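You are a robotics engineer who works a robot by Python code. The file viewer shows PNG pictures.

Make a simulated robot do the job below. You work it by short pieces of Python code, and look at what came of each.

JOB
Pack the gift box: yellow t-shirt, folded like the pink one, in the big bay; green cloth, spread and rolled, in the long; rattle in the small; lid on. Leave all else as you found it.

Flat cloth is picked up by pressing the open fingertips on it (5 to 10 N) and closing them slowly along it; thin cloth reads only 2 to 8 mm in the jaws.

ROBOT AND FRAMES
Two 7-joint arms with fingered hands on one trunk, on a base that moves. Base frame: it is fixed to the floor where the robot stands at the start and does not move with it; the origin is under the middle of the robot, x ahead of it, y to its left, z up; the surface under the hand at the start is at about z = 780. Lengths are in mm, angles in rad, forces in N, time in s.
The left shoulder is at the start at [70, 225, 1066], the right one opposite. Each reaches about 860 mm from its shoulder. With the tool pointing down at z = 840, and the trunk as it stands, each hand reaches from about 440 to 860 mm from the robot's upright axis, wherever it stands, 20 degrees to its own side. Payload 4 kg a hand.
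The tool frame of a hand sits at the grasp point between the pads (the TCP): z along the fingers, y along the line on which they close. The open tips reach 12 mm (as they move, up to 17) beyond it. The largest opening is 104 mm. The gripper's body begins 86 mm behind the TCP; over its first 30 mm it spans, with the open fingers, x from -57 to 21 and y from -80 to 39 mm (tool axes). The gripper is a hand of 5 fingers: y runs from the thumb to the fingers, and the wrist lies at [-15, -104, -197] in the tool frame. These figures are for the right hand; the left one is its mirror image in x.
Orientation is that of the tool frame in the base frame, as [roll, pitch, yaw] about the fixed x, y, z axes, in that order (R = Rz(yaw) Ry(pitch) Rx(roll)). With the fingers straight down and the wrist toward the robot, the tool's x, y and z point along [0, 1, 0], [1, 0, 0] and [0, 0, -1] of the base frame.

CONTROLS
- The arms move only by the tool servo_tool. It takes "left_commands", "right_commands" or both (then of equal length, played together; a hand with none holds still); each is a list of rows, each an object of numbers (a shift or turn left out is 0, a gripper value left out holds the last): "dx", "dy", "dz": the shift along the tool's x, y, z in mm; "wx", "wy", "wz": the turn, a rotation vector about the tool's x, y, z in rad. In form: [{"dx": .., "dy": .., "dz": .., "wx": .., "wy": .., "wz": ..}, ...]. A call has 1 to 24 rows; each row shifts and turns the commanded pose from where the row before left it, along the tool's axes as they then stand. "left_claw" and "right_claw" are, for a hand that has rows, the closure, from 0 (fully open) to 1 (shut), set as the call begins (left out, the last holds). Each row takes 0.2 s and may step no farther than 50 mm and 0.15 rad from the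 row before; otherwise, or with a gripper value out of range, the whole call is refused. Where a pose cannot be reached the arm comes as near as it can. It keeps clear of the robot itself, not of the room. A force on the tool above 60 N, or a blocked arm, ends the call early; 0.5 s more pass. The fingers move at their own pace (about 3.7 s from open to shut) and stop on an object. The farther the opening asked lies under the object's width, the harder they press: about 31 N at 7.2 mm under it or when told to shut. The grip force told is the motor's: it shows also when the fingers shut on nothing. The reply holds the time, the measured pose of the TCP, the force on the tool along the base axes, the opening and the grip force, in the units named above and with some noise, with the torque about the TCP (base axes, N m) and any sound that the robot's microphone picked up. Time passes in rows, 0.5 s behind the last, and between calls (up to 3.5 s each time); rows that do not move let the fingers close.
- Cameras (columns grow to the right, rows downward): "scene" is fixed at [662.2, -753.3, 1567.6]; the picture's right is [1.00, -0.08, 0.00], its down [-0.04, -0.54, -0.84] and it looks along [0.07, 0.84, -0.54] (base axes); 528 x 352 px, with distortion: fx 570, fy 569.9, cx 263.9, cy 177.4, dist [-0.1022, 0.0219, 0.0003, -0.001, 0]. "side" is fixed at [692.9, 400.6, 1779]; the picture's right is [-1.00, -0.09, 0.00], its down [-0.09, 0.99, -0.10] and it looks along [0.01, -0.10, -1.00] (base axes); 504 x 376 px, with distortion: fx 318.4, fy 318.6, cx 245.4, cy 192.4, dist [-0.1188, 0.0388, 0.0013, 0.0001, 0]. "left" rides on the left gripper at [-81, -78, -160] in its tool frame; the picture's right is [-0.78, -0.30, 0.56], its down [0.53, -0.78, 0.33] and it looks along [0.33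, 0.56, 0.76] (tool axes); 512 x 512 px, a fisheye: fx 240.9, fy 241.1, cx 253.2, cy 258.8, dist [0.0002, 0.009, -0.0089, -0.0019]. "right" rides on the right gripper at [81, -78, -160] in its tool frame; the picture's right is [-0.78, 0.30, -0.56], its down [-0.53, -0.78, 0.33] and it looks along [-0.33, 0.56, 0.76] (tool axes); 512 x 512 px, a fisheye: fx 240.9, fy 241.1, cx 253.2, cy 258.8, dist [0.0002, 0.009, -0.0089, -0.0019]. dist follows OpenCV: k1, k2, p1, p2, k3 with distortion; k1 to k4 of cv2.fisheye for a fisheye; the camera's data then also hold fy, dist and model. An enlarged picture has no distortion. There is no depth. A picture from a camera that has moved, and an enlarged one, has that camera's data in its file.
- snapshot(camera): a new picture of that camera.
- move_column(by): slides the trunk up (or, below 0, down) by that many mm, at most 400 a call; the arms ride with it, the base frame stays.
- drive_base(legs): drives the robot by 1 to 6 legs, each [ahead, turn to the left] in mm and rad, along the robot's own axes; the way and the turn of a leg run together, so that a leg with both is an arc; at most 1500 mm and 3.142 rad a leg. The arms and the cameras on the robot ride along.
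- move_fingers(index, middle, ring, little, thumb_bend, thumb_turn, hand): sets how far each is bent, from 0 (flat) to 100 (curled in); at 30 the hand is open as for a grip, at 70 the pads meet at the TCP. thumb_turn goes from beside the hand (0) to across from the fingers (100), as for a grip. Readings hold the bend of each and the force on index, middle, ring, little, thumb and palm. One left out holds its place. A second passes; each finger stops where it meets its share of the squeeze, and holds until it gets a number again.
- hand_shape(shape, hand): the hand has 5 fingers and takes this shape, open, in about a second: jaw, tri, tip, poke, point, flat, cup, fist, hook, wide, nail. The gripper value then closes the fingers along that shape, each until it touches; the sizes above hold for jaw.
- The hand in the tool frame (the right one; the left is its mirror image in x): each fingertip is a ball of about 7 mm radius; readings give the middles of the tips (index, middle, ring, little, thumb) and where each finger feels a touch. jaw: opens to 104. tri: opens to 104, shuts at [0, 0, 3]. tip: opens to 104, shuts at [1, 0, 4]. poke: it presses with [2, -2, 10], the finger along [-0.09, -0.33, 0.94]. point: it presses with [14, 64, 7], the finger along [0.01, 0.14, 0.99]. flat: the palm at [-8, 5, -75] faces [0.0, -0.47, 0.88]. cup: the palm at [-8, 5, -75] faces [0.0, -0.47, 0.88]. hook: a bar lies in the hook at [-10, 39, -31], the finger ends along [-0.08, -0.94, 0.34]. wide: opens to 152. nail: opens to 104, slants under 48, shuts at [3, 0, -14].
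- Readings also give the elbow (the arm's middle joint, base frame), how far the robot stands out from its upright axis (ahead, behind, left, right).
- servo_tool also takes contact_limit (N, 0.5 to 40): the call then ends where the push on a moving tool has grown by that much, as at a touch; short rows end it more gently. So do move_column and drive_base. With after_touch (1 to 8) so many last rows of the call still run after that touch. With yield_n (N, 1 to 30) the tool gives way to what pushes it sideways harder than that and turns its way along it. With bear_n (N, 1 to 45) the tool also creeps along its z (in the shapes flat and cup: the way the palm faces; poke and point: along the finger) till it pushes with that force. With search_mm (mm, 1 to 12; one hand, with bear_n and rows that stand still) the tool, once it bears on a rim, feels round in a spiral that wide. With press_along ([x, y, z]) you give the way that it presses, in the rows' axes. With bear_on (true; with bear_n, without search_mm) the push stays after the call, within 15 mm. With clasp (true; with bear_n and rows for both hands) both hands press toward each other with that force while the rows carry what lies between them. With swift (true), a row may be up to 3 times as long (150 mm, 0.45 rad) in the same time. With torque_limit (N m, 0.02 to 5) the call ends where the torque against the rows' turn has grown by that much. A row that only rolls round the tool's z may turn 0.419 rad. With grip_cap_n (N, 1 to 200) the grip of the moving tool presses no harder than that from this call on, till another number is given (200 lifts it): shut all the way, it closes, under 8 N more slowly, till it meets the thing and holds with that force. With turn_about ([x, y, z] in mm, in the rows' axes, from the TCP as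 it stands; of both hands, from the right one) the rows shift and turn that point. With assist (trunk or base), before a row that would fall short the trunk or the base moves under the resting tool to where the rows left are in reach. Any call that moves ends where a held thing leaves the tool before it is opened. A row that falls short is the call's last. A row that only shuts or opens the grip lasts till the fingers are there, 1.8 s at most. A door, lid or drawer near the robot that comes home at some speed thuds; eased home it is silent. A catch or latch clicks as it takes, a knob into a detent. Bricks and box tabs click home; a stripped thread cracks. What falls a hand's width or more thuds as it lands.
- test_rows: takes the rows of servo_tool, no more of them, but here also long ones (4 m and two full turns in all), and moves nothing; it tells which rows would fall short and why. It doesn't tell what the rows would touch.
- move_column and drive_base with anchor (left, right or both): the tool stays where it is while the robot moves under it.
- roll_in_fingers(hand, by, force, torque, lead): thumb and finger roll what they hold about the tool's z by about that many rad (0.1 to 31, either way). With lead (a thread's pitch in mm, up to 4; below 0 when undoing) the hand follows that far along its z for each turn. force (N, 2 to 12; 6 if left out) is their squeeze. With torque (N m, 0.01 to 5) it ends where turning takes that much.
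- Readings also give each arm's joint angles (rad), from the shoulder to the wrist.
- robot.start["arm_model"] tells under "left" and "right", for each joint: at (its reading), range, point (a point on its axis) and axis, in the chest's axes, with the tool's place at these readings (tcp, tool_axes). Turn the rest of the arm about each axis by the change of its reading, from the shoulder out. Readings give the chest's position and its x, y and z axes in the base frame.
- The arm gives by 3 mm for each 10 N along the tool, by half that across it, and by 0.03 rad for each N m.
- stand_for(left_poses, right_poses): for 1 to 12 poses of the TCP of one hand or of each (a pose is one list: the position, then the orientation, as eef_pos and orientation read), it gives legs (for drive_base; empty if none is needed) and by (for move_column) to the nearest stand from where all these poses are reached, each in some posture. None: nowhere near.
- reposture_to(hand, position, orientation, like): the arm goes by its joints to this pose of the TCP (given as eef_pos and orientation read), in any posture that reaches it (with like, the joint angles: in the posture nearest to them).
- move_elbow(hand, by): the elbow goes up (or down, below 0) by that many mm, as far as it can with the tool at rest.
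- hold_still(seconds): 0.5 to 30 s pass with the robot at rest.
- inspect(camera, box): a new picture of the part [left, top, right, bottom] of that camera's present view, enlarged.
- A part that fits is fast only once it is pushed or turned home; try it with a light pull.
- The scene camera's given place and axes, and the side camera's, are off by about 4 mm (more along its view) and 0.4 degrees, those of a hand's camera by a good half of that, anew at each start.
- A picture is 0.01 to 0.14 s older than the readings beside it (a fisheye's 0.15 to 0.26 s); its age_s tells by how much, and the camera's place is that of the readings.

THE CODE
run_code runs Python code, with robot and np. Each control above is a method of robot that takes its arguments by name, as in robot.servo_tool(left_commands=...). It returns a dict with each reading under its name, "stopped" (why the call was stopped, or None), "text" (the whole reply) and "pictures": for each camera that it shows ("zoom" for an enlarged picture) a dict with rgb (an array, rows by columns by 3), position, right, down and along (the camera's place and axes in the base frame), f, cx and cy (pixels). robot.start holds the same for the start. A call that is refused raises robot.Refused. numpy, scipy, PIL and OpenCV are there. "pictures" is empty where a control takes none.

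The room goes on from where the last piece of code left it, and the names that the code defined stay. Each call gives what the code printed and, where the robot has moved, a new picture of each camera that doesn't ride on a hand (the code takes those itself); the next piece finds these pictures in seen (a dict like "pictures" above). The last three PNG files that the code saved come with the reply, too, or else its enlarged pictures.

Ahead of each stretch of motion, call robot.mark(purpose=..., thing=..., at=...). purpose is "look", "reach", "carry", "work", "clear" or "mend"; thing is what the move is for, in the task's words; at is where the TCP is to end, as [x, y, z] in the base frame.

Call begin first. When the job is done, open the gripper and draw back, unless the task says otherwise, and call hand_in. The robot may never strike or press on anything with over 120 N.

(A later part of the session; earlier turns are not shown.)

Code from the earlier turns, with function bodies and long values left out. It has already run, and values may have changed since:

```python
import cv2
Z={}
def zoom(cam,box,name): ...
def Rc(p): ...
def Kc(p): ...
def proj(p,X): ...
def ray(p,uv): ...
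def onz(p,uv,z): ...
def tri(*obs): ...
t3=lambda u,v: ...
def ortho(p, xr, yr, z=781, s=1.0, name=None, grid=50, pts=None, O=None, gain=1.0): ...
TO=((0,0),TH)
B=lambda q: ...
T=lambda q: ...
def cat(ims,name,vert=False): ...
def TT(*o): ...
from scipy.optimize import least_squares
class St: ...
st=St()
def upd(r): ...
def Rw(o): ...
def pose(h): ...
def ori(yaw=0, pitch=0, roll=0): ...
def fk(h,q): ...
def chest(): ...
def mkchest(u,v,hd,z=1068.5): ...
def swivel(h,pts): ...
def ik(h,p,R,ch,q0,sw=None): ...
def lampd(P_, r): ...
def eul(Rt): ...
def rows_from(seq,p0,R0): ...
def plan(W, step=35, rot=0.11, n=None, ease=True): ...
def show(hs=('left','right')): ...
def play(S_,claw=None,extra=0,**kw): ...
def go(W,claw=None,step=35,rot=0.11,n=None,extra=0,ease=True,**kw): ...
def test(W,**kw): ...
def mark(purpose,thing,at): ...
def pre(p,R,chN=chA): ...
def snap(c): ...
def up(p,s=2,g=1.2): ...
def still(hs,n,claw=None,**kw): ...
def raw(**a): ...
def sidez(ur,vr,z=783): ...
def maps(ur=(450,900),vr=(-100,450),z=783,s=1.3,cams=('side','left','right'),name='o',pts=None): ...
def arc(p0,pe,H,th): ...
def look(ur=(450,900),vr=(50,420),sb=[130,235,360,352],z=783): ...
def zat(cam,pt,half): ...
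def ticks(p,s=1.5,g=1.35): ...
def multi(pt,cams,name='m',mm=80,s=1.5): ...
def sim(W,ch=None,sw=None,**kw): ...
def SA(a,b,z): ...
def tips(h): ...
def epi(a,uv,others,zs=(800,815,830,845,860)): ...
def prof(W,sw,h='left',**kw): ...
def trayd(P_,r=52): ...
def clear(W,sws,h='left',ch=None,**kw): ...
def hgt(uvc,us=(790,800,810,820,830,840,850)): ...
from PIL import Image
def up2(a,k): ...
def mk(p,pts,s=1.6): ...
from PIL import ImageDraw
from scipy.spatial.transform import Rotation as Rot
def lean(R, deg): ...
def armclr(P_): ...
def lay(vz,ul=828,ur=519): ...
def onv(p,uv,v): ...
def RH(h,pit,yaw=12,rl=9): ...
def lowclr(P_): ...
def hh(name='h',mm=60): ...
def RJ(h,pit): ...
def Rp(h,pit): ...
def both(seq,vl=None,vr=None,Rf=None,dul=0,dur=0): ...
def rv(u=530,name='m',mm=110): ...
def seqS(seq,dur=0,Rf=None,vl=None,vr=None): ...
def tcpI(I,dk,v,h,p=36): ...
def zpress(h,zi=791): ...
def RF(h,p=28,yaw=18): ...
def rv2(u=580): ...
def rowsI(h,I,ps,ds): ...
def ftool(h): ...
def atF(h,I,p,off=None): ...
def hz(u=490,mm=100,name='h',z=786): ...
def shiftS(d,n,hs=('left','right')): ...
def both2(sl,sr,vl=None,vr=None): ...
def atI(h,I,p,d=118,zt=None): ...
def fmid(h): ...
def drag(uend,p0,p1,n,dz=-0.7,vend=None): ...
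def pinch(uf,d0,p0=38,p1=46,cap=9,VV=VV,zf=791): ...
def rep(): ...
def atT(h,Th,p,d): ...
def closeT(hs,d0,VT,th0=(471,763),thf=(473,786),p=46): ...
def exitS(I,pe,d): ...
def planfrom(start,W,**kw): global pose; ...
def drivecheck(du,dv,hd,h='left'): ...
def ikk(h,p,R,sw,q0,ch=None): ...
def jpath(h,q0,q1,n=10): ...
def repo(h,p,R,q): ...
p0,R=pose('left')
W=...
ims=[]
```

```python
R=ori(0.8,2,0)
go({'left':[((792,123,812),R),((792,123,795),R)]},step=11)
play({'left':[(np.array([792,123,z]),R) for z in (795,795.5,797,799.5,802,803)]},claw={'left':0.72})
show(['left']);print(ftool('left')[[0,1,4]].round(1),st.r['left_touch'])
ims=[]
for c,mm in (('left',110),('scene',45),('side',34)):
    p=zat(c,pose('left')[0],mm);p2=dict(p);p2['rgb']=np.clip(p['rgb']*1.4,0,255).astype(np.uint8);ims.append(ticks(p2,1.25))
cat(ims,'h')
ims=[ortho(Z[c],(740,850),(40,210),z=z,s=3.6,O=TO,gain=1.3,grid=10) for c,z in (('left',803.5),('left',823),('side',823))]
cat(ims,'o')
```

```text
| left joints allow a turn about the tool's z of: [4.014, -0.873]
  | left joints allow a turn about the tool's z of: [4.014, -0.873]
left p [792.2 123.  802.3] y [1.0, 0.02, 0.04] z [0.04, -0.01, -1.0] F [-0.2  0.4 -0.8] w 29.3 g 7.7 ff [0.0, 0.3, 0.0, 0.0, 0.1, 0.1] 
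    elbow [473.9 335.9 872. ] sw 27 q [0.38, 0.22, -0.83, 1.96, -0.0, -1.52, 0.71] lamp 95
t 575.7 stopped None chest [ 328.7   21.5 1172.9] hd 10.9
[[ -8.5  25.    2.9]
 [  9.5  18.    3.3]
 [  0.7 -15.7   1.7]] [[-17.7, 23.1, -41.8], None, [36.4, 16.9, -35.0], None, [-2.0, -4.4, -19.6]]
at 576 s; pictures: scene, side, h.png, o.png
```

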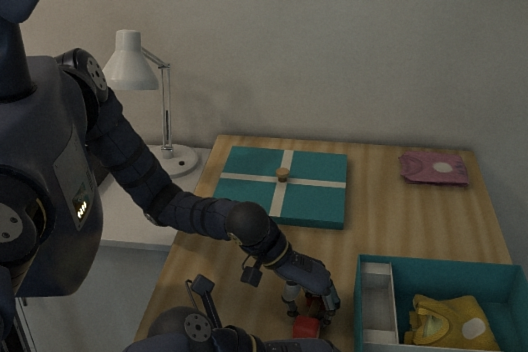

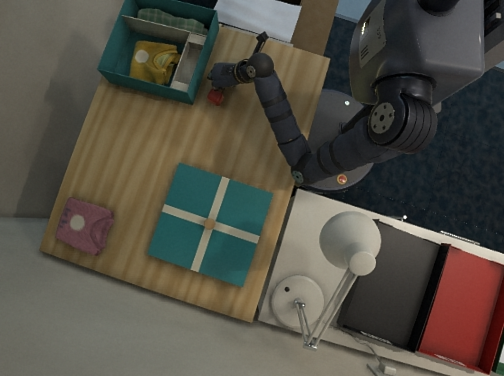

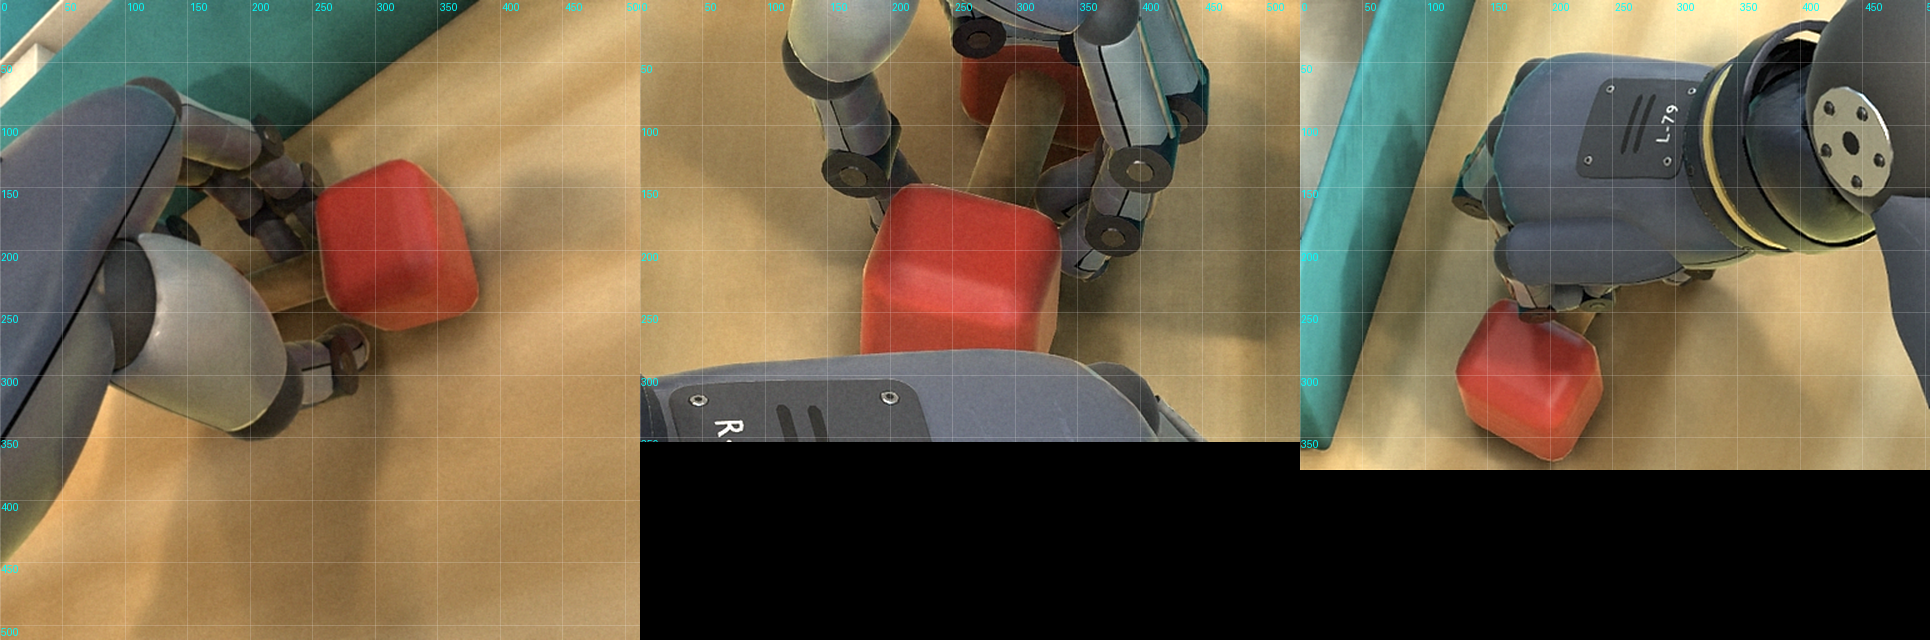

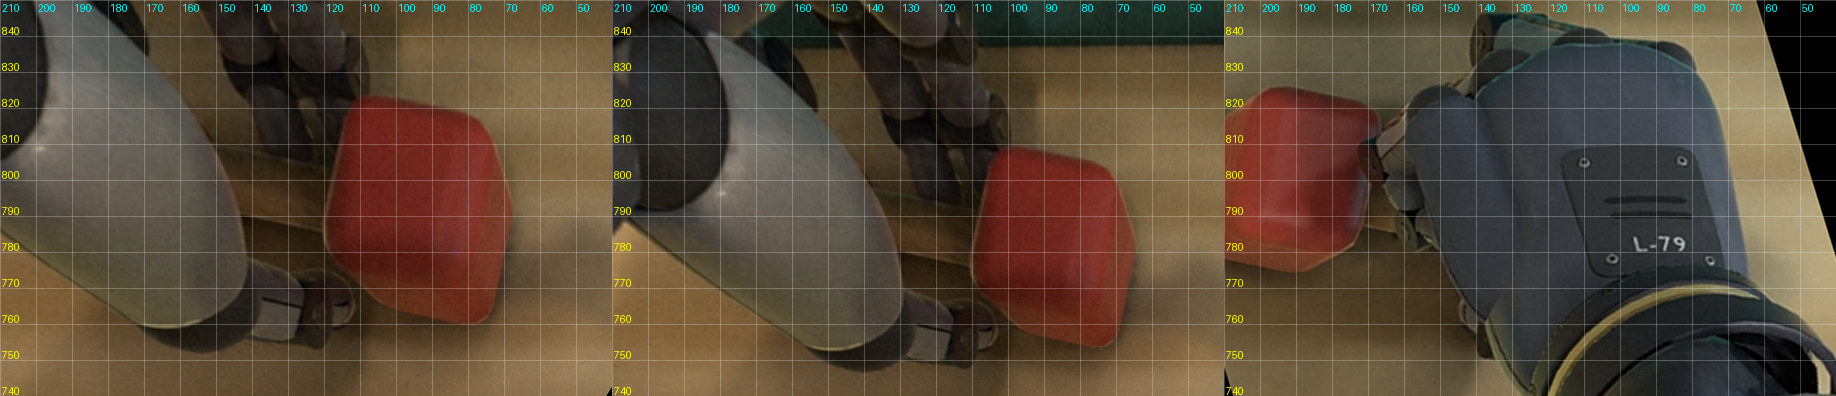

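```python
upd(robot.hold_still(seconds=0.5))
show(['left']);print(ftool('left').round(1),st.r['left_touch'])
ims=[]
for c,mm in (('left',110),('scene',45),('right',60),('side',34)):
    p=zat(c,(795,140,805),mm);p2=dict(p);p2['rgb']=np.clip(p['rgb']*1.4,0,255).astype(np.uint8);ims.append(ticks(p2,0.95))
cat(ims,'h')
ims=[ortho(Z[c],(740,850),(50,230),z=z,s=3.6,O=TO,gain=1.3,grid=10) for c,z in (('left',803.5),('left',823),('side',823))]
cat(ims,'o')
```

```text
left p [792.3 122.8 802.3] y [1.0, 0.02, 0.03] z [0.03, -0.01, -1.0] F [-0.3  0.4 -0.9] w 26.9 g 0.0 ff [0.0, 0.0, 0.1, 0.0, 0.0, 0.0] 
    elbow [473.9 335.9 872. ] sw 27 q [0.38, 0.22, -0.83, 1.96, -0.0, -1.52, 0.71] lamp 95
t 576.2 stopped None chest [ 328.7   21.5 1172.9] hd 10.9
[[ -8.8  20.5   3.3]
 [  9.   20.9   4.1]
 [ 24.8  -7.  -56.8]
 [ 36.7  -7.9 -62.1]
 [  0.2 -21.6   2.5]] [[-17.7, 23.1, -41.8], None, [36.4, 16.9, -35.0], None, [-2.0, -4.4, -19.6]]
at 576 s; pictures: scene, side, h.png, o.png
```

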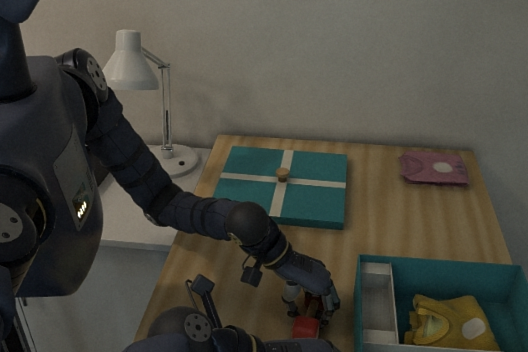

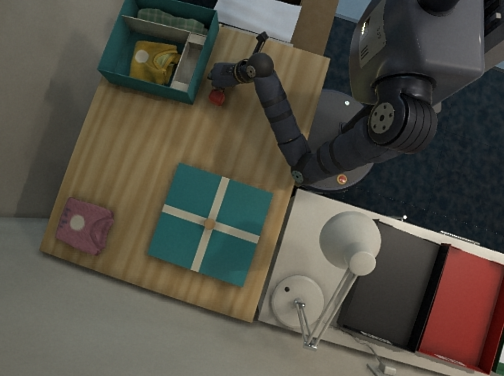

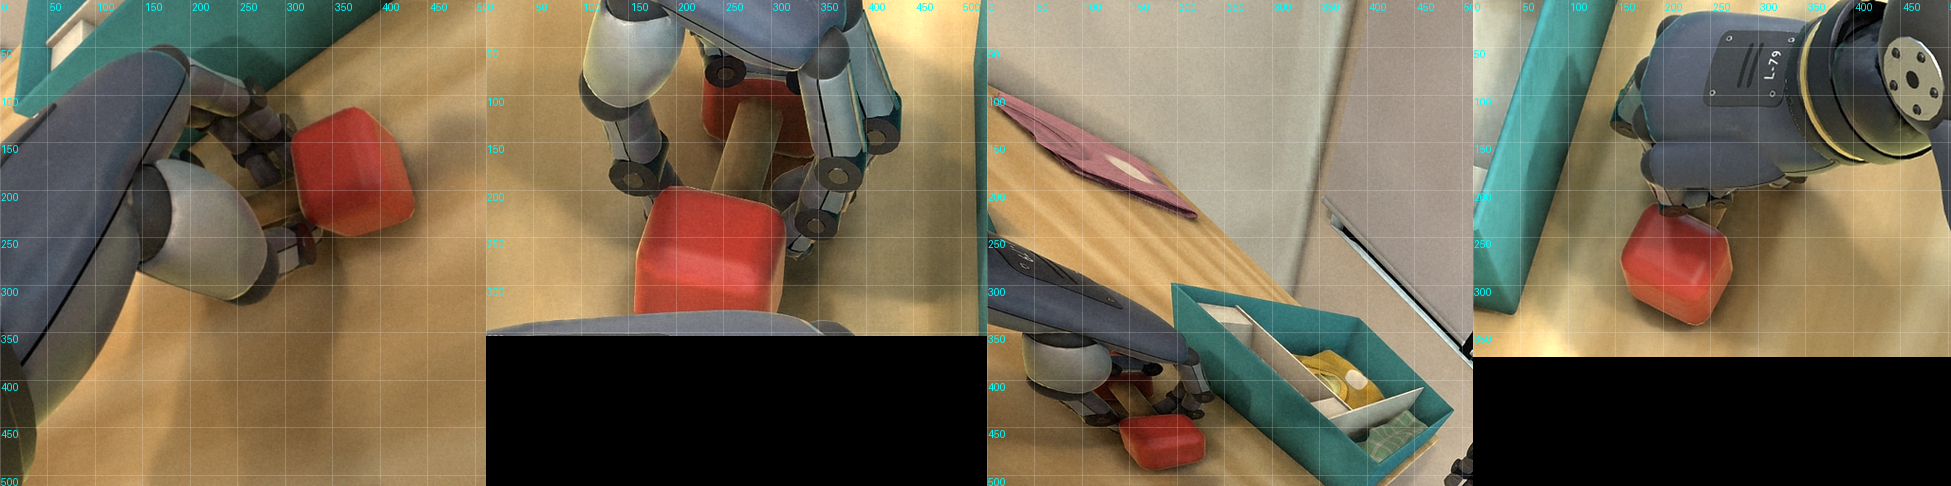

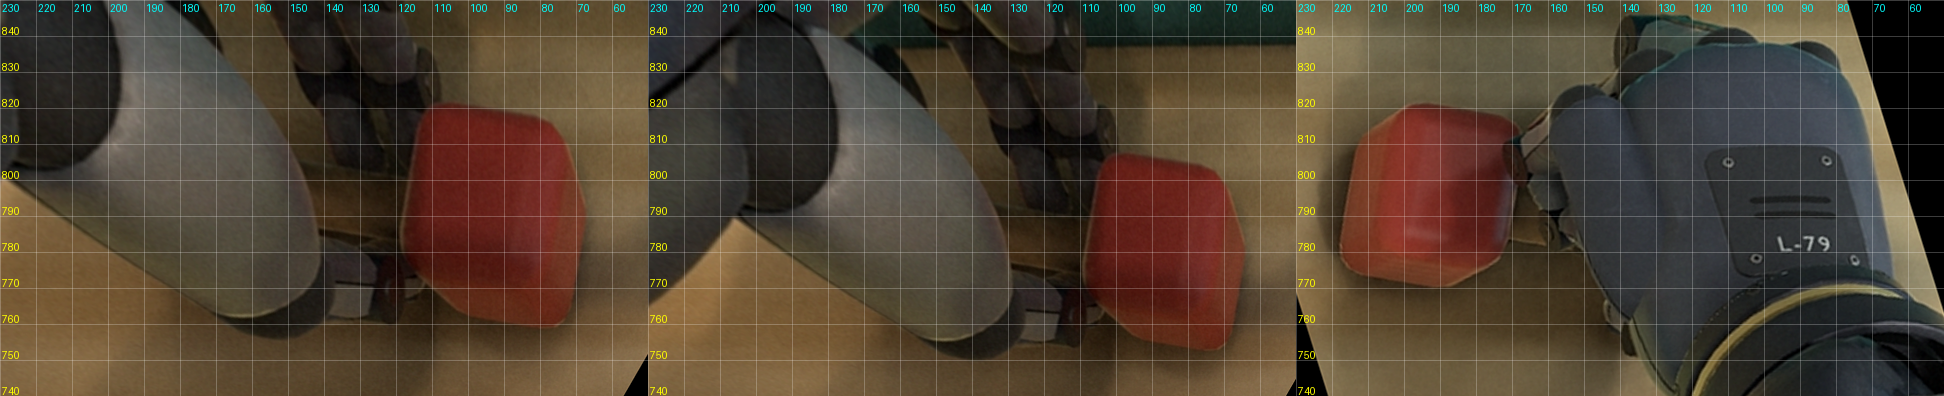

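```python
R=ori(-8.5,1,0)
mark('mend','rattle',(793.5,132.5,802.5))
go({'left':[((793.5,132.5,802.5),R)]},step=5,rot=0.07)
still(['left'],7,claw={'left':0.89},grip_cap_n=6)
show(['left']);print(ftool('left')[[0,1,4]].round(1),st.r['left_touch'])
ims=[]
for c,mm in (('left',100),('scene',45)):
    p=zat(c,(795,132,805),mm);p2=dict(p);p2['rgb']=np.clip(p['rgb']*1.4,0,255).astype(np.uint8);ims.append(ticks(p2,1.7))
cat(ims,'h')
```

```text
| left joints allow a turn about the tool's z of: [3.84, -1.047]
left p [793.4 132.5 802.6] y [0.99, -0.15, 0.02] z [0.02, -0.0, -1.0] F [-0.4 -0.2  0.8] w 12.8 g 5.9 ff [2.4, 2.2, 0.0, 0.0, 4.9, 0.0] 
    elbow [476.2 358.9 880. ] sw 31 q [0.4, 0.28, -0.81, 1.97, 0.16, -1.45, 0.57] lamp 84
t 579.5 stopped None chest [ 328.7   21.5 1172.9] hd 10.9
[[ -9.2  11.4   3.9]
 [  9.1  13.6   4.1]
 [ -0.2 -13.7   1.8]] [[-8.3, 7.5, 1.9], [9.3, 7.1, 2.2], None, None, [-1.8, -7.9, 1.3]]
at 580 s; pictures: scene, side, h.png
```

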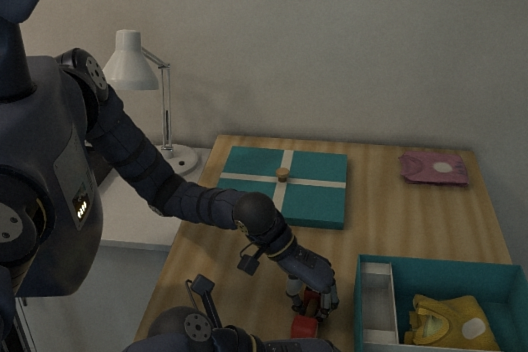

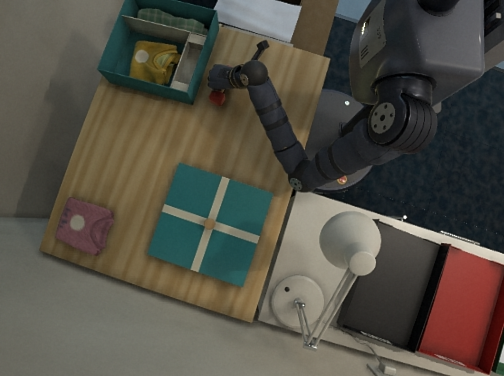

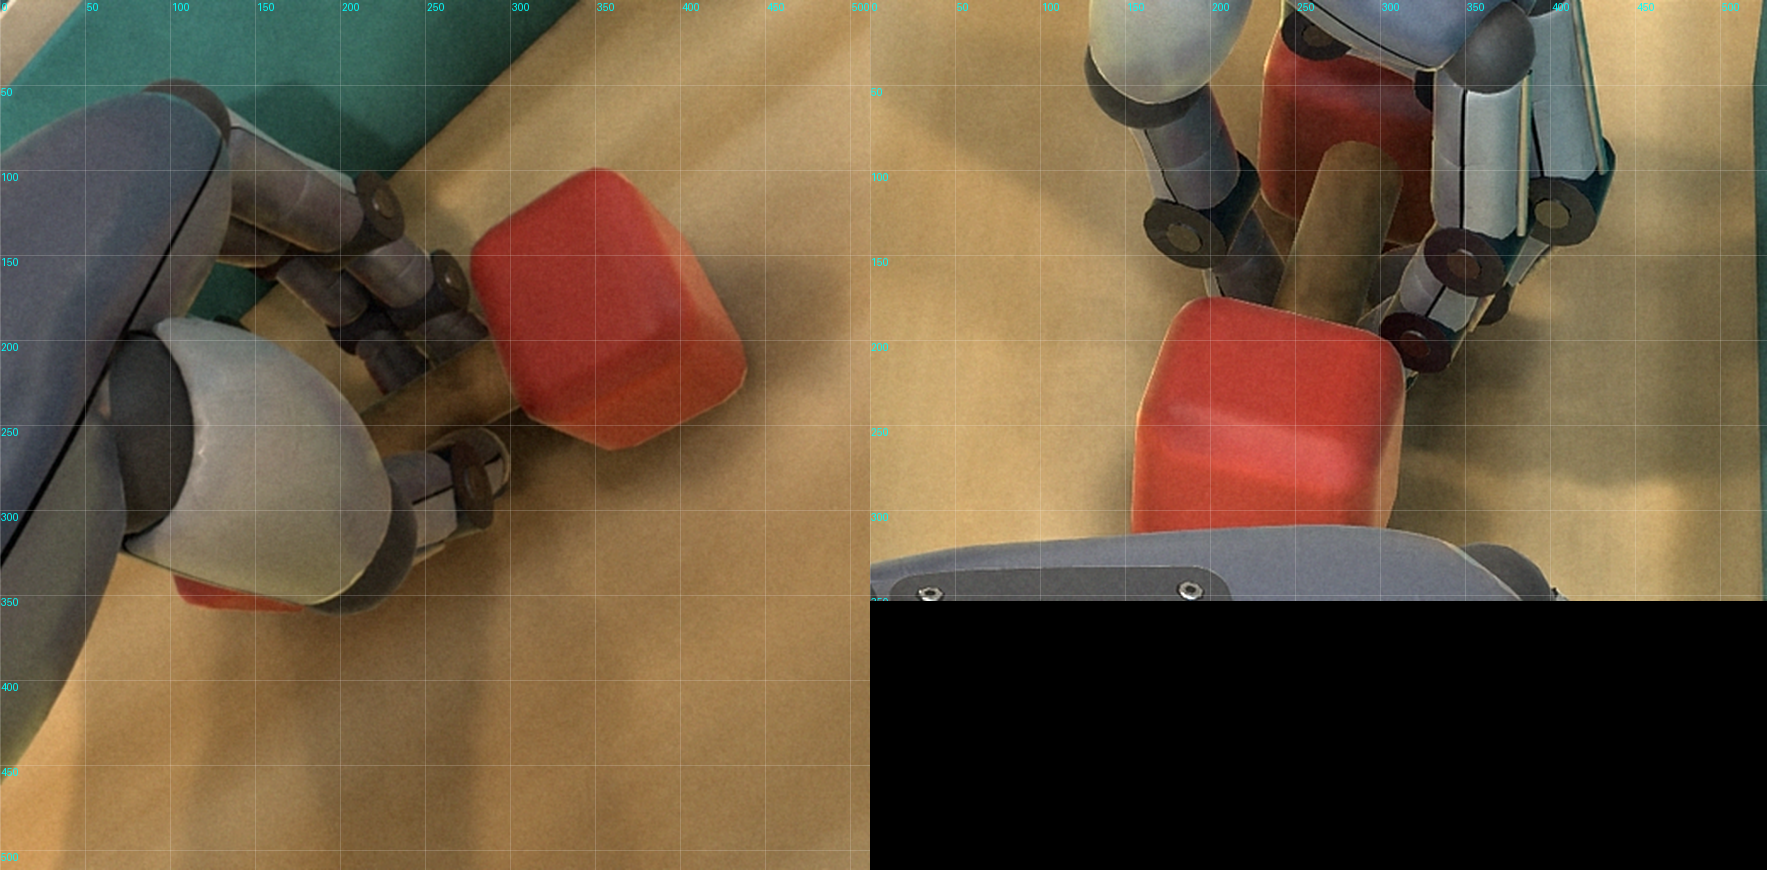

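```python
play(shiftS((0,0,-3.5),2,hs=('left',)),extra=1)
show(['left']);print(ftool('left')[[0,1,4]].round(1),st.r['left_touch'])
mark('carry','rattle',(903.5,123,900))
p0,R=pose('left')
play({'left':[(p0+np.array(d),R) for d in ((0,0,3),(0,0,10),(0,0,21),(0,0,30))]})
show(['left']);print(ftool('left')[[0,1,4]].round(1),st.r['left_touch'])
ims=[]
for c,mm in (('left',100),('scene',45),('right',45)):
    p=zat(c,pose('left')[0],mm);p2=dict(p);p2['rgb']=np.clip(p['rgb']*1.4,0,255).astype(np.uint8);ims.append(ticks(p2,1.25))
cat(ims,'h')
```

```text
| left joints allow a turn about the tool's z of: [3.84, -1.047]
left p [793.8 132.4 799.6] y [0.99, -0.15, 0.02] z [0.02, -0.0, -1.0] F [ 0.4 -0.   1.3] w 12.6 g 5.3 ff [1.9, 1.6, 0.1, 0.0, 3.5, 0.1] 
    elbow [475.2 358.7 880. ] sw 31 q [0.4, 0.28, -0.81, 1.96, 0.16, -1.44, 0.57] lamp 84
t 580.2 stopped None chest [ 328.7   21.5 1172.9] hd 10.9
[[ -9.2  11.4   3.9]
 [  8.7  12.    4.3]
 [ -1.1 -13.1   1.9]] [[-7.8, 7.0, 1.3], [9.1, 6.8, 1.3], None, None, [-0.9, -6.8, -0.4]]
  | left joints allow a turn about the tool's z of: [3.84, -1.047]
left p [793.6 132.  829.3] y [0.99, -0.15, 0.02] z [0.02, -0.0, -1.0] F [ 0.7 -0.6 -1.4] w 9.6 g 0.8 ff [0.1, 0.3, 0.1, 0.1, 0.2, 0.1] 
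    elbow [487.8 357.3 885. ] sw 31 q [0.44, 0.27, -0.79, 2.01, 0.19, -1.53, 0.56] lamp 86
t 581.5 stopped None chest [ 328.7   21.5 1172.9] hd 10.9
[[ -8.2   9.6   2.8]
 [  9.8  10.9   4.7]
 [ -0.5 -12.    2. ]] [[-7.8, 7.0, 1.3], [9.1, 6.8, 1.3], None, None, [-0.9, -6.8, -0.4]]
at 581 s; pictures: scene, side, h.png
```

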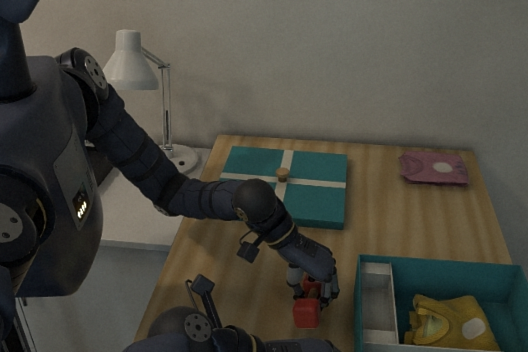

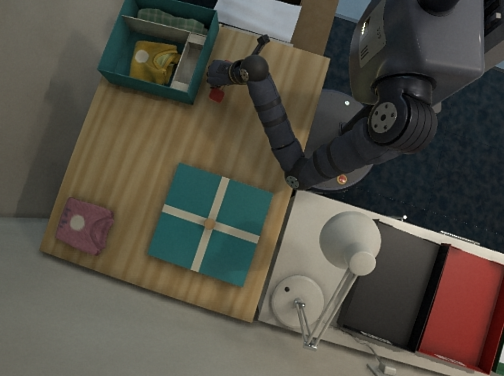

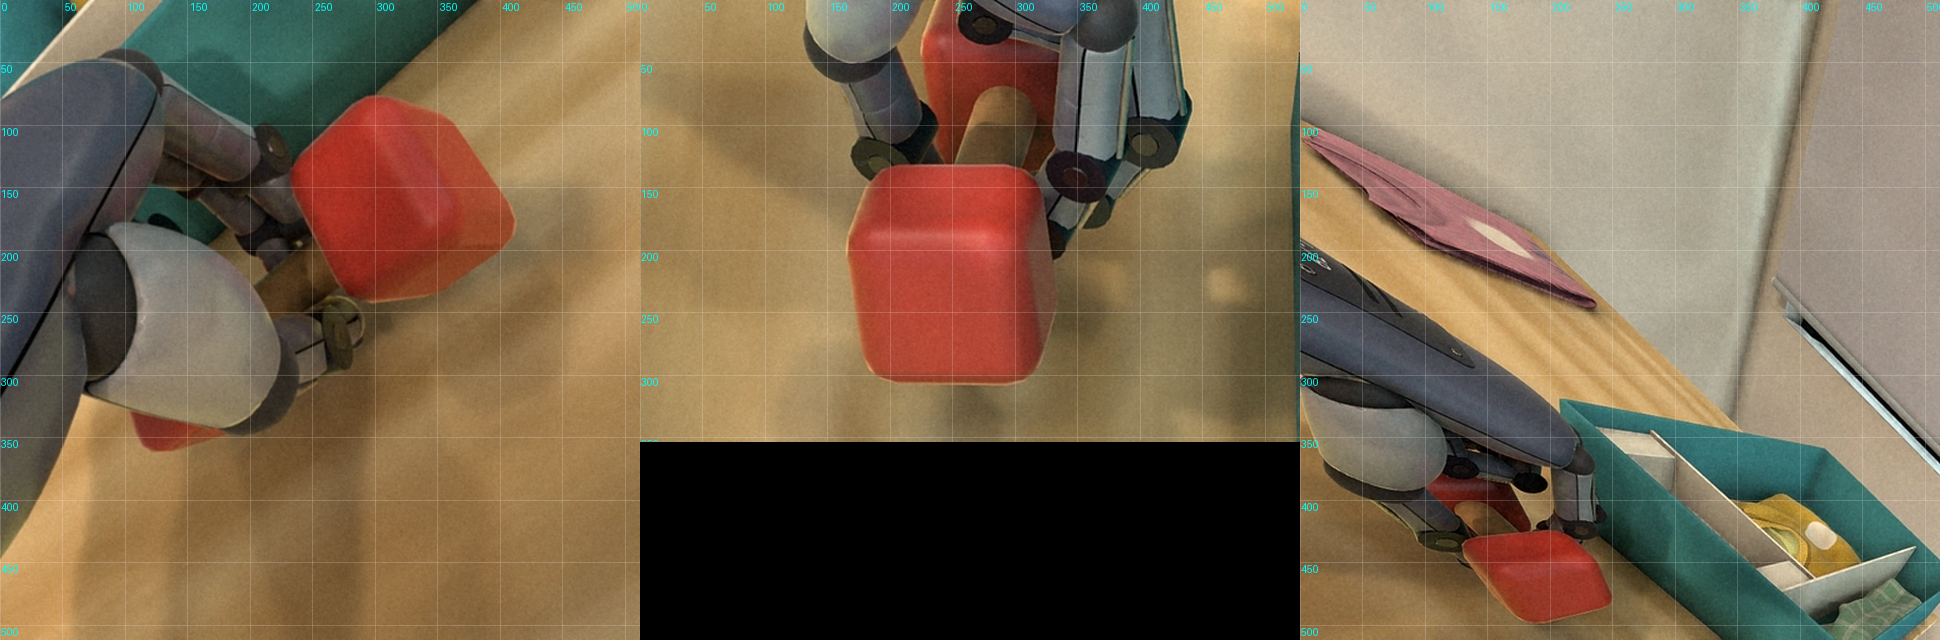

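```python
W={'left':[((803,131,880),ori(-7,-1,0)),((845,127,912),ori(-3,-4,0)),((903,123,910),ori(0.8,-7,0))]}
print(test(W)['text'].split('\n')[0])
go(W,step=20,rot=0.06)
show(['left']);print(ftool('left')[[0,1,4]].round(1),st.r['left_touch'])
ims=[]
for c,mm in (('left',115),('scene',62),('right',62),('side',38)):
    p=zat(c,(903,123,895),mm);p2=dict(p);p2['rgb']=np.clip(p['rgb']*1.4,0,255).astype(np.uint8);ims.append(ticks(p2,1.7))
cat(ims[:2],'h');cat(ims[2:],'m')
```

```text
6 rows: every row is in reach
left fingertips at the last pose, as now bent (base frame): [[917.0, -75.0, 904.0], [921.0, -59.0, 904.0], [915.0, -41.0, 969.0], [916.0, -30.0, 975.0], [897.0, -63.0, 909.0]]
every row is in reach
  | left joints allow a turn about the tool's z of: [2.094, -1.745]
left p [903.6 123.1 909.1] y [0.99, 0.01, -0.12] z [-0.12, 0.0, -0.99] F [-0.5  0.5 -0.9] w 9.4 g 0.9 ff [0.2, 0.4, 0.0, 0.0, 0.5, 0.0] 
    elbow [ 624.   346.1 1001. ] sw 47 q [1.0, 0.16, -0.95, 1.54, 0.53, -1.63, 0.78] lamp 110
t 584.0 stopped None chest [ 329.    21.4 1172.5] hd 10.9
[[ -8.8   9.8   3.6]
 [  9.8  10.9   4.7]
 [ -0.5 -12.    2. ]] [None, [10.1, 5.8, -0.2], None, None, [0.7, -6.8, -3.3]]
at 584 s; pictures: scene, side, h.png, m.png
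```

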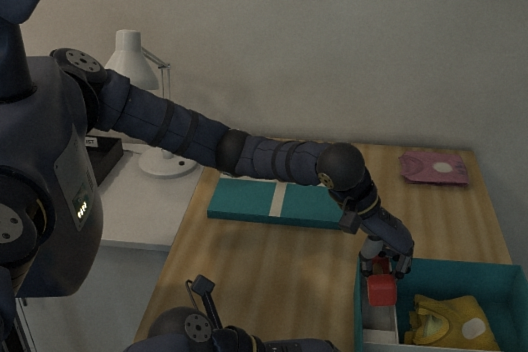

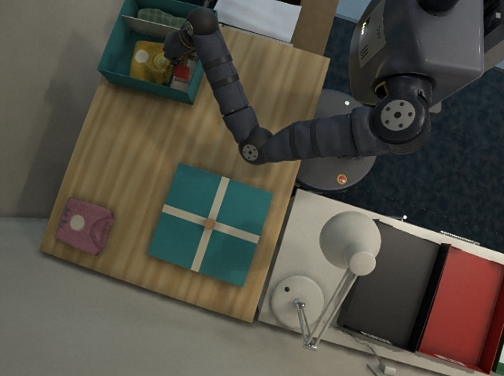

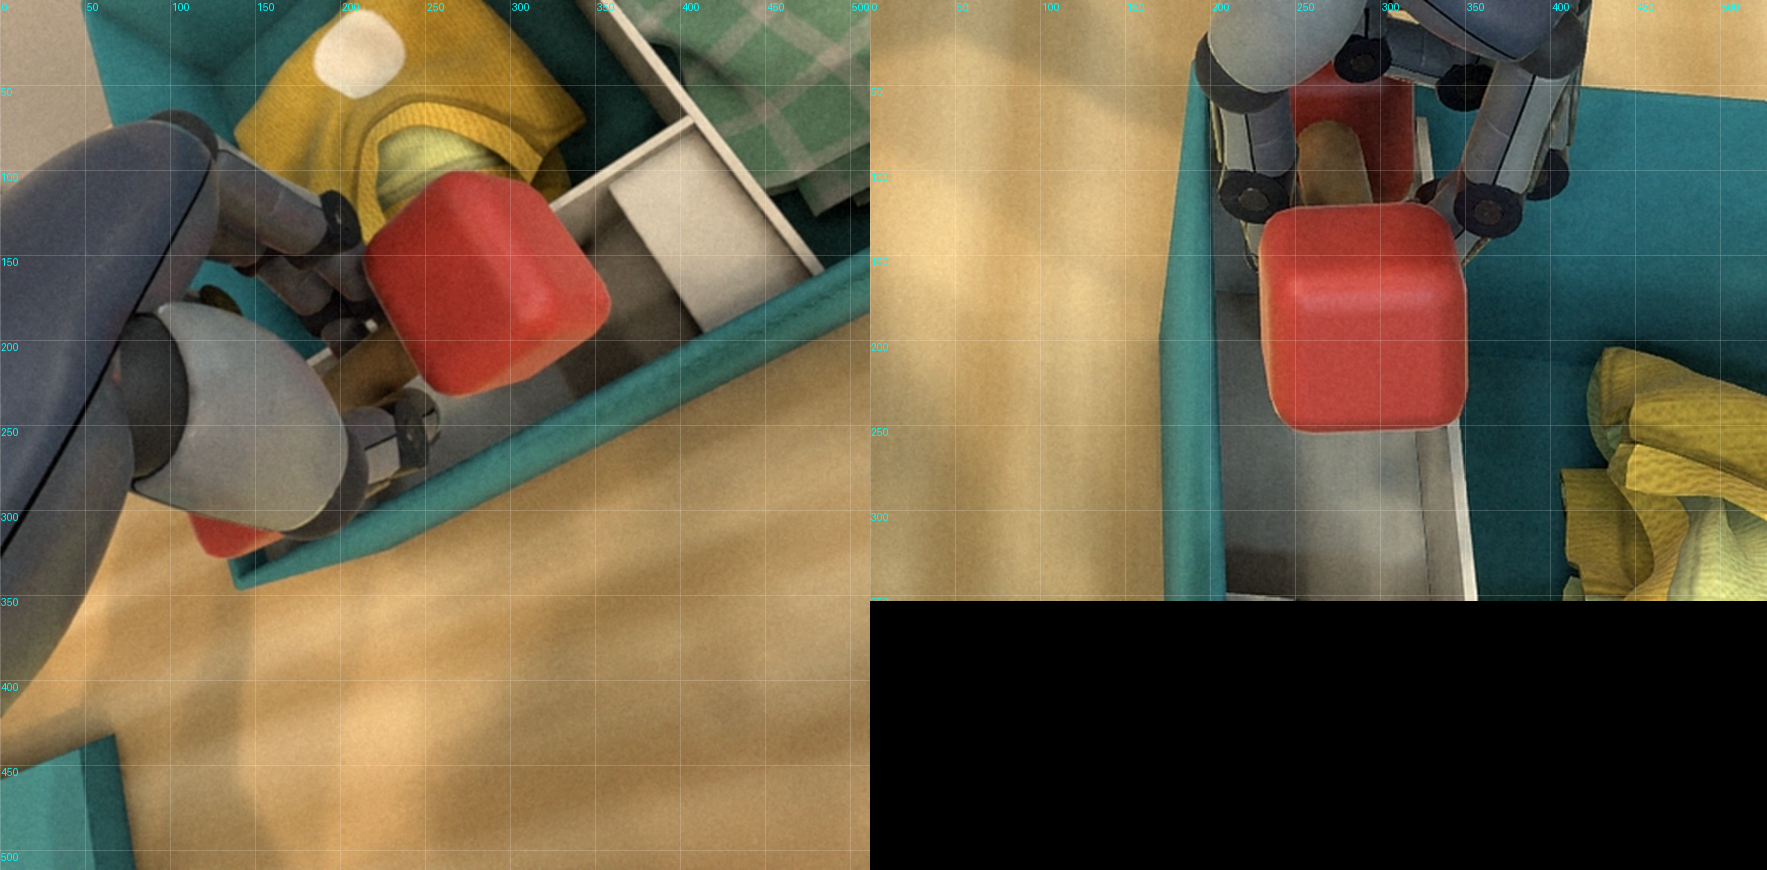

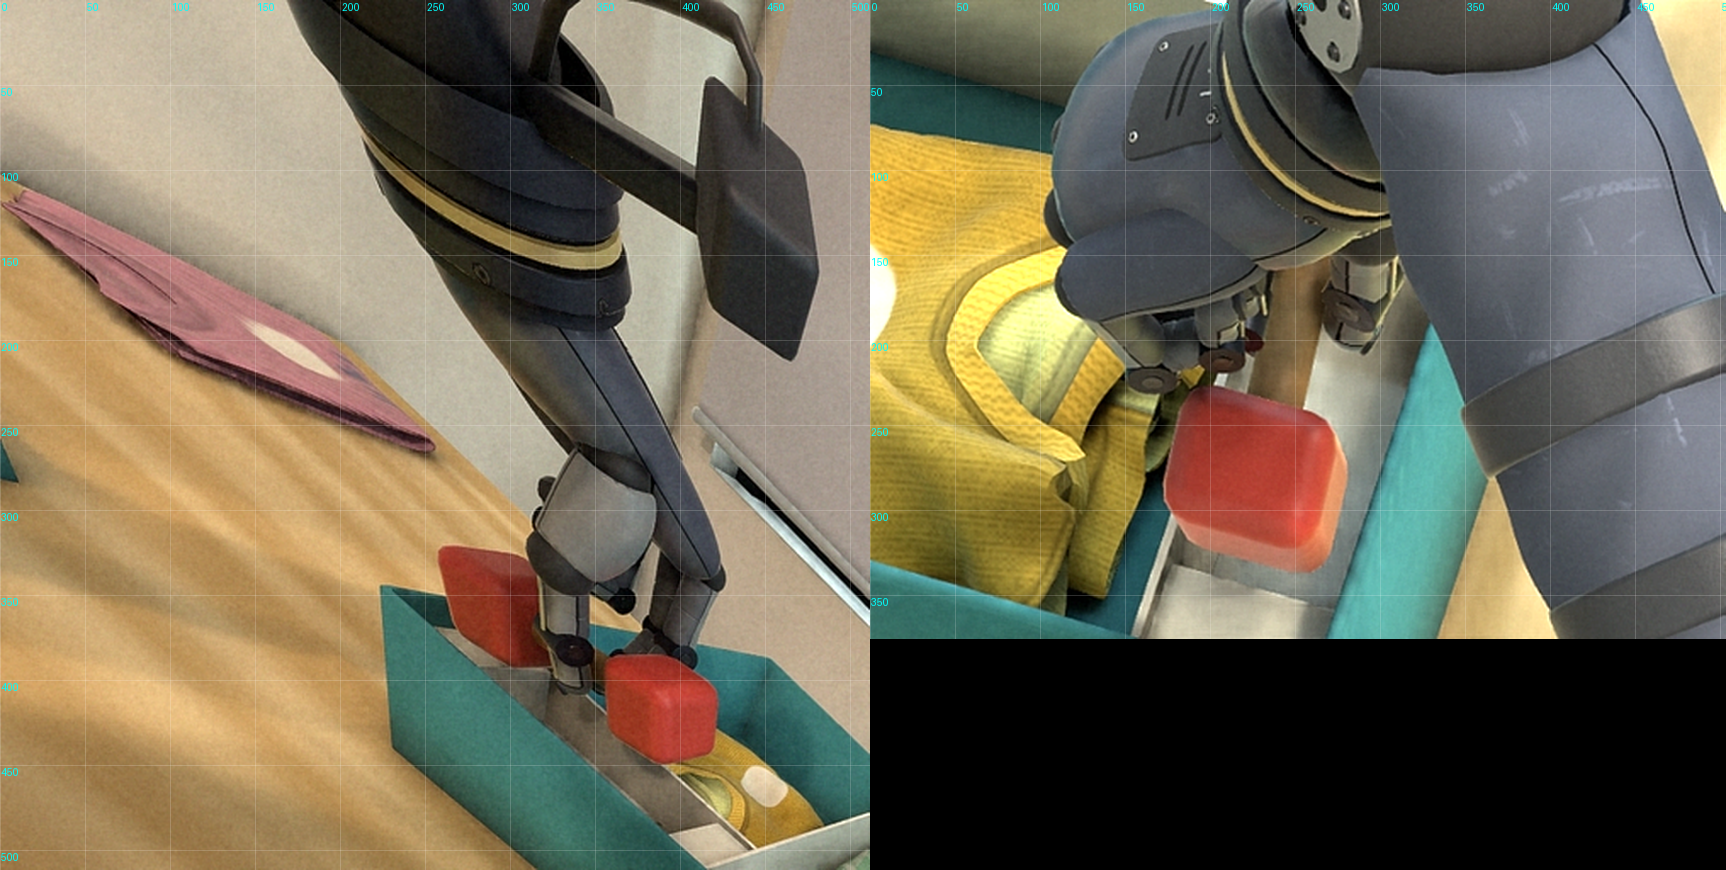

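```python
def redpts(p,step=4):
    a=p['rgb'].astype(float);a=cv2.GaussianBlur(a,(0,0),1.0)
    m=((a[...,0]>1.75*a[...,1])&(a[...,0]>1.9*a[...,2])&(a[...,0]>30)&(a[...,1]<1.45*a[...,2]+8)).astype(np.uint8)
    m=cv2.morphologyEx(m,cv2.MORPH_OPEN,np.ones((5,5),np.uint8))
    cs,_=cv2.findContours(m,cv2.RETR_EXTERNAL,cv2.CHAIN_APPROX_NONE);out=[]
    for c in cs:
        if cv2.contourArea(c)<400:continue
        hull=cv2.convexHull(c)
        out+=[q[0] for q in c[::step] if abs(cv2.pointPolygonTest(hull,(float(q[0][0]),float(q[0][1])),True))<1.2]
    return np.array(out,float)
def rayset(p,uvs):
    D=np.array([T(ray(p,uv)) for uv in uvs]);D/=np.linalg.norm(D,axis=1)[:,None];return T(p['position']),D
def rat_res(x,obs,dims):
    a,b,r,e=dims;R=Rot.from_euler('ZXY',x[3:6],degrees=True).as_matrix();res=[]
    for o,D in obs:
        o_=R.T@(o-x[:3]);D_=D@R;t0=-(D_@o_);ts=t0[:,None]+np.linspace(-90,90,181)[None]
        X=o_[None,None]+ts[...,None]*D_[:,None];X[...,1]=np.abs(X[...,1])-e
        q=np.abs(X)-np.array([b-r,a-r,b-r]);d=np.linalg.norm(np.maximum(q,0),axis=2)+np.minimum(q.max(2),0)-r
        res.append(d.min(1))
    return res
def fitrat(cams,x0,dims=None,show_=True):
    PT={c:redpts(Z[c]) for c in cams};obs=[rayset(Z[c],PT[c]) for c in cams]
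    def f(x):
        ob=[(o+x[10+3*i:13+3*i],D) for i,(o,D) in enumerate(obs)]
        r=np.concatenate(rat_res(x,ob,x[6:10]));return np.r_[r,x[10:]*0.5,(x[6:10]-(dims or [19,22,7,45]))*(3 if dims else 0.5)]
    s=least_squares(f,np.r_[x0,dims or [19,22,7,45],np.zeros(3*len(cams))],loss='cauchy',f_scale=1.0,diff_step=None)
    x=s.x;print('c',x[:3].round(1),'yaw,tilt,roll',np.round(x[3:6],1).tolist(),'dims',np.round(x[6:10],1).tolist(),'cam off',np.round(x[10:],1).tolist())
    rs=rat_res(x,[(o+x[10+3*i:13+3*i],D) for i,(o,D) in enumerate(obs)],x[6:10]);ims=[]
    for c,r in zip(cams,rs):
        I=Image.fromarray(Z[c]['rgb']);d=ImageDraw.Draw(I)
        for q,e in zip(PT[c],r):d.ellipse([q[0]-1,q[1]-1,q[0]+1,q[1]+1],fill=(0,255,0) if abs(e)<0.7 else (255,255,0))
        ims.append(I.resize((int(I.size[0]*.95),int(I.size[1]*.95))))
    if show_:cat(ims,'o')
    return x
x=fitrat(['left','scene','right','side'],[903,123,917,0,0,0])
l_,r_,s_,c_=Z['left'],Z['right'],Z['side'],Z['scene']
print('right block far corner (left cam)',T(onz(l_,(358,109),864)).round(1),'near',T(onz(l_,(417,197),864)).round(1))
print('left block corner (side)',T(onz(s_,(182,333),864)).round(1))
print('box corner',T(onz(l_,(139,345),880)).round(1),T(onz(r_,(224,345),880)).round(1))
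ims=[ortho(p,(860,950),(10,240),z=z,s=4,O=TO,gain=1.3,grid=10) for p,z in ((l_,864),(l_,880))]
cat(ims,'m')
```

```text
c [898.1 115.  926.8] yaw,tilt,roll [3.4, -10.4, -4.0] dims [14.5, 17.9, -2.4, 41.2] cam off [0.7, -4.6, -3.2, -7.6, 0.7, -0.4, 17.7, 2.5, 0.6, -0.3, -25.6, 0.6]
right block far corner (left cam) [934.3  50.1 864. ] near [880.5  49.5 864. ]
left block corner (side) [926.9 192.  864. ]
box corner [875.5 220.7 880. ] [867.1 217.8 880. ]
at 584 s; pictures: o.png, m.png
```

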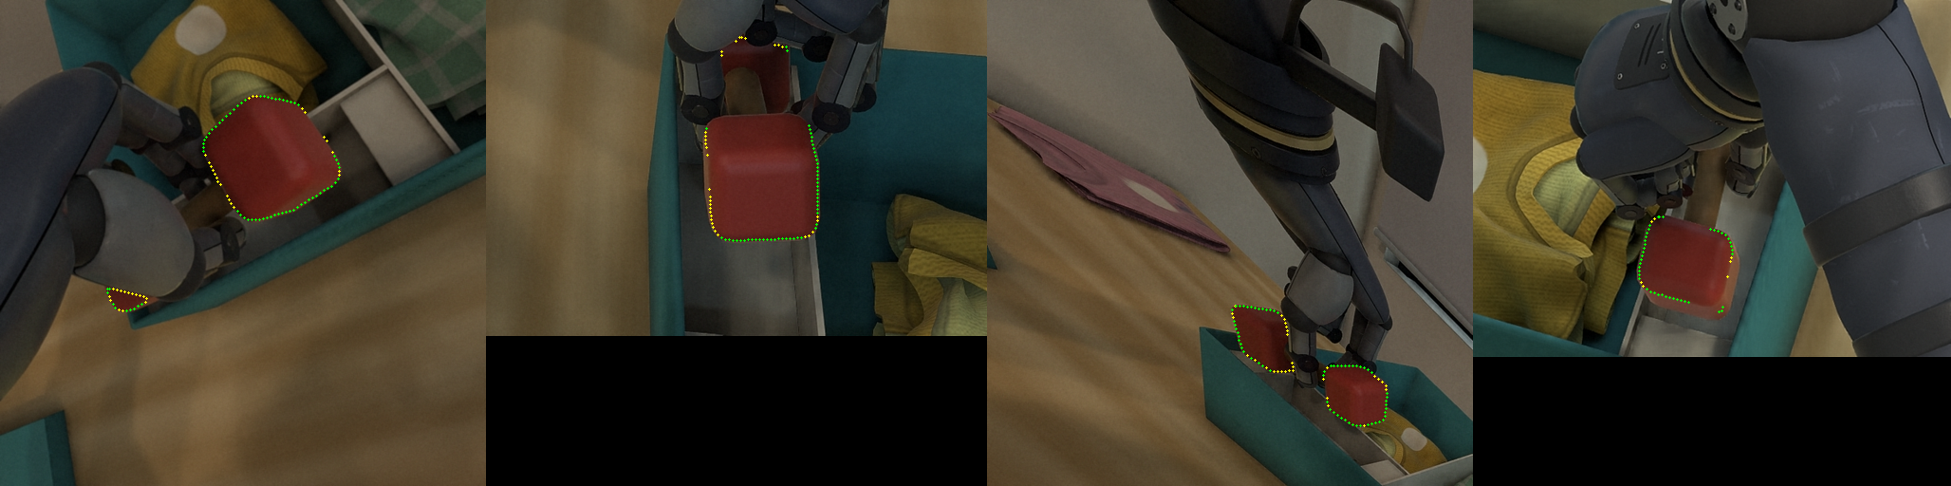

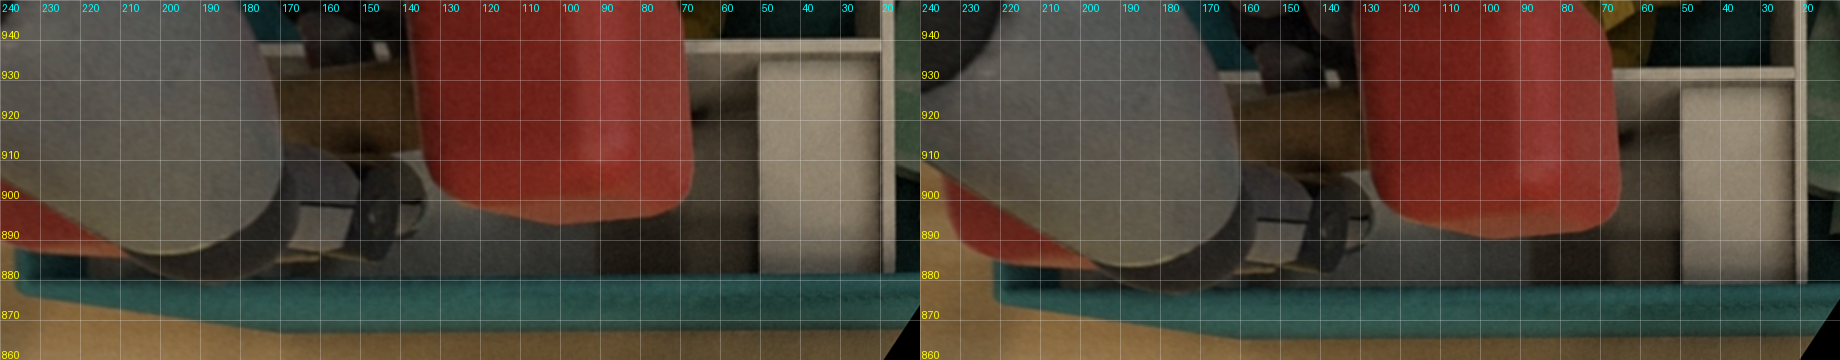

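```python
print('scene: inner rim',[T(onz(c_,uv,880)).round(1).tolist() for uv in ((209,350),(202,120))],'divider inner top',[T(onz(c_,uv,869)).round(1).tolist() for uv in ((350,345),(322,70))],'block edge',T(onz(c_,(215,348),864)).round(1))
def fitrat(cams,x0,offs,dims=(19,22,7,45),sig=2.0):
    PT={c:redpts(Z[c]) for c in cams};obs=[rayset(Z[c],PT[c]) for c in cams];offs=np.array(offs,float)
    def ob(x):return [(o+offs[i]+x[6+3*i:9+3*i],D) for i,(o,D) in enumerate(obs)]
    def f(x):
        r=np.concatenate(rat_res(x,ob(x),dims));r=np.sign(r)*np.sqrt(np.log1p((r/1.0)**2));return np.r_[r*0.5,x[6:9]*3,x[9:]/sig]
    s=least_squares(f,np.r_[x0,np.zeros(3*len(cams))])
    x=s.x;print('cost %.1f'%s.cost,'c',x[:3].round(1),'yaw,tilt,roll',np.round(x[3:6],1).tolist(),'cam off',np.round(x[6:],1).tolist())
    rs=rat_res(x,ob(x),dims);ims=[]
    for c,r in zip(cams,rs):
        I=Image.fromarray(Z[c]['rgb']);d=ImageDraw.Draw(I)
        for q,e in zip(PT[c],r):d.ellipse([q[0]-1,q[1]-1,q[0]+1,q[1]+1],fill=(0,255,0) if abs(e)<0.7 else ((255,255,0) if e<0 else (0,255,255)))
        ims.append(I.resize((int(I.size[0]*.95),int(I.size[1]*.95))))
    cat(ims,'o')
    return x
for dims in ((19,22,7,45),(18,21.5,6,44.5),(18,22,6,45)):
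    x=fitrat(['left','scene','right','side'],[904,125,918,3,-6,-4],[[0,0,0],[0,0,0],[4,-3,0],[5,-5,0]],dims,sig=3)
```

```text
scene: inner rim [[880.9, 41.0, 880.0], [880.6, 170.1, 880.0]] divider inner top [[936.4, 60.6, 869.0], [935.4, 221.9, 869.0]] block edge [885.   57.2 864. ]
cost 44.0 c [904.8 128.8 912.9] yaw,tilt,roll [2.3, -9.6, -8.6] cam off [0.0, 0.0, 0.0, -1.2, -4.6, -3.8, -0.3, -3.1, 2.6, 0.0, 5.5, -1.9]
cost 37.7 c [903.9 127.6 915. ] yaw,tilt,roll [2.5, -9.8, -8.0] cam off [0.0, 0.0, 0.0, -2.1, -3.5, -2.6, 0.9, -1.8, 2.8, -0.8, 2.7, -1.0]
cost 44.0 c [904.6 128.4 913.6] yaw,tilt,roll [1.9, -9.9, -9.4] cam off [0.0, 0.0, 0.0, -1.6, -4.1, -3.3, 0.5, -2.3, 2.8, 0.2, 4.3, -1.3]
at 584 s; pictures: o.png
```

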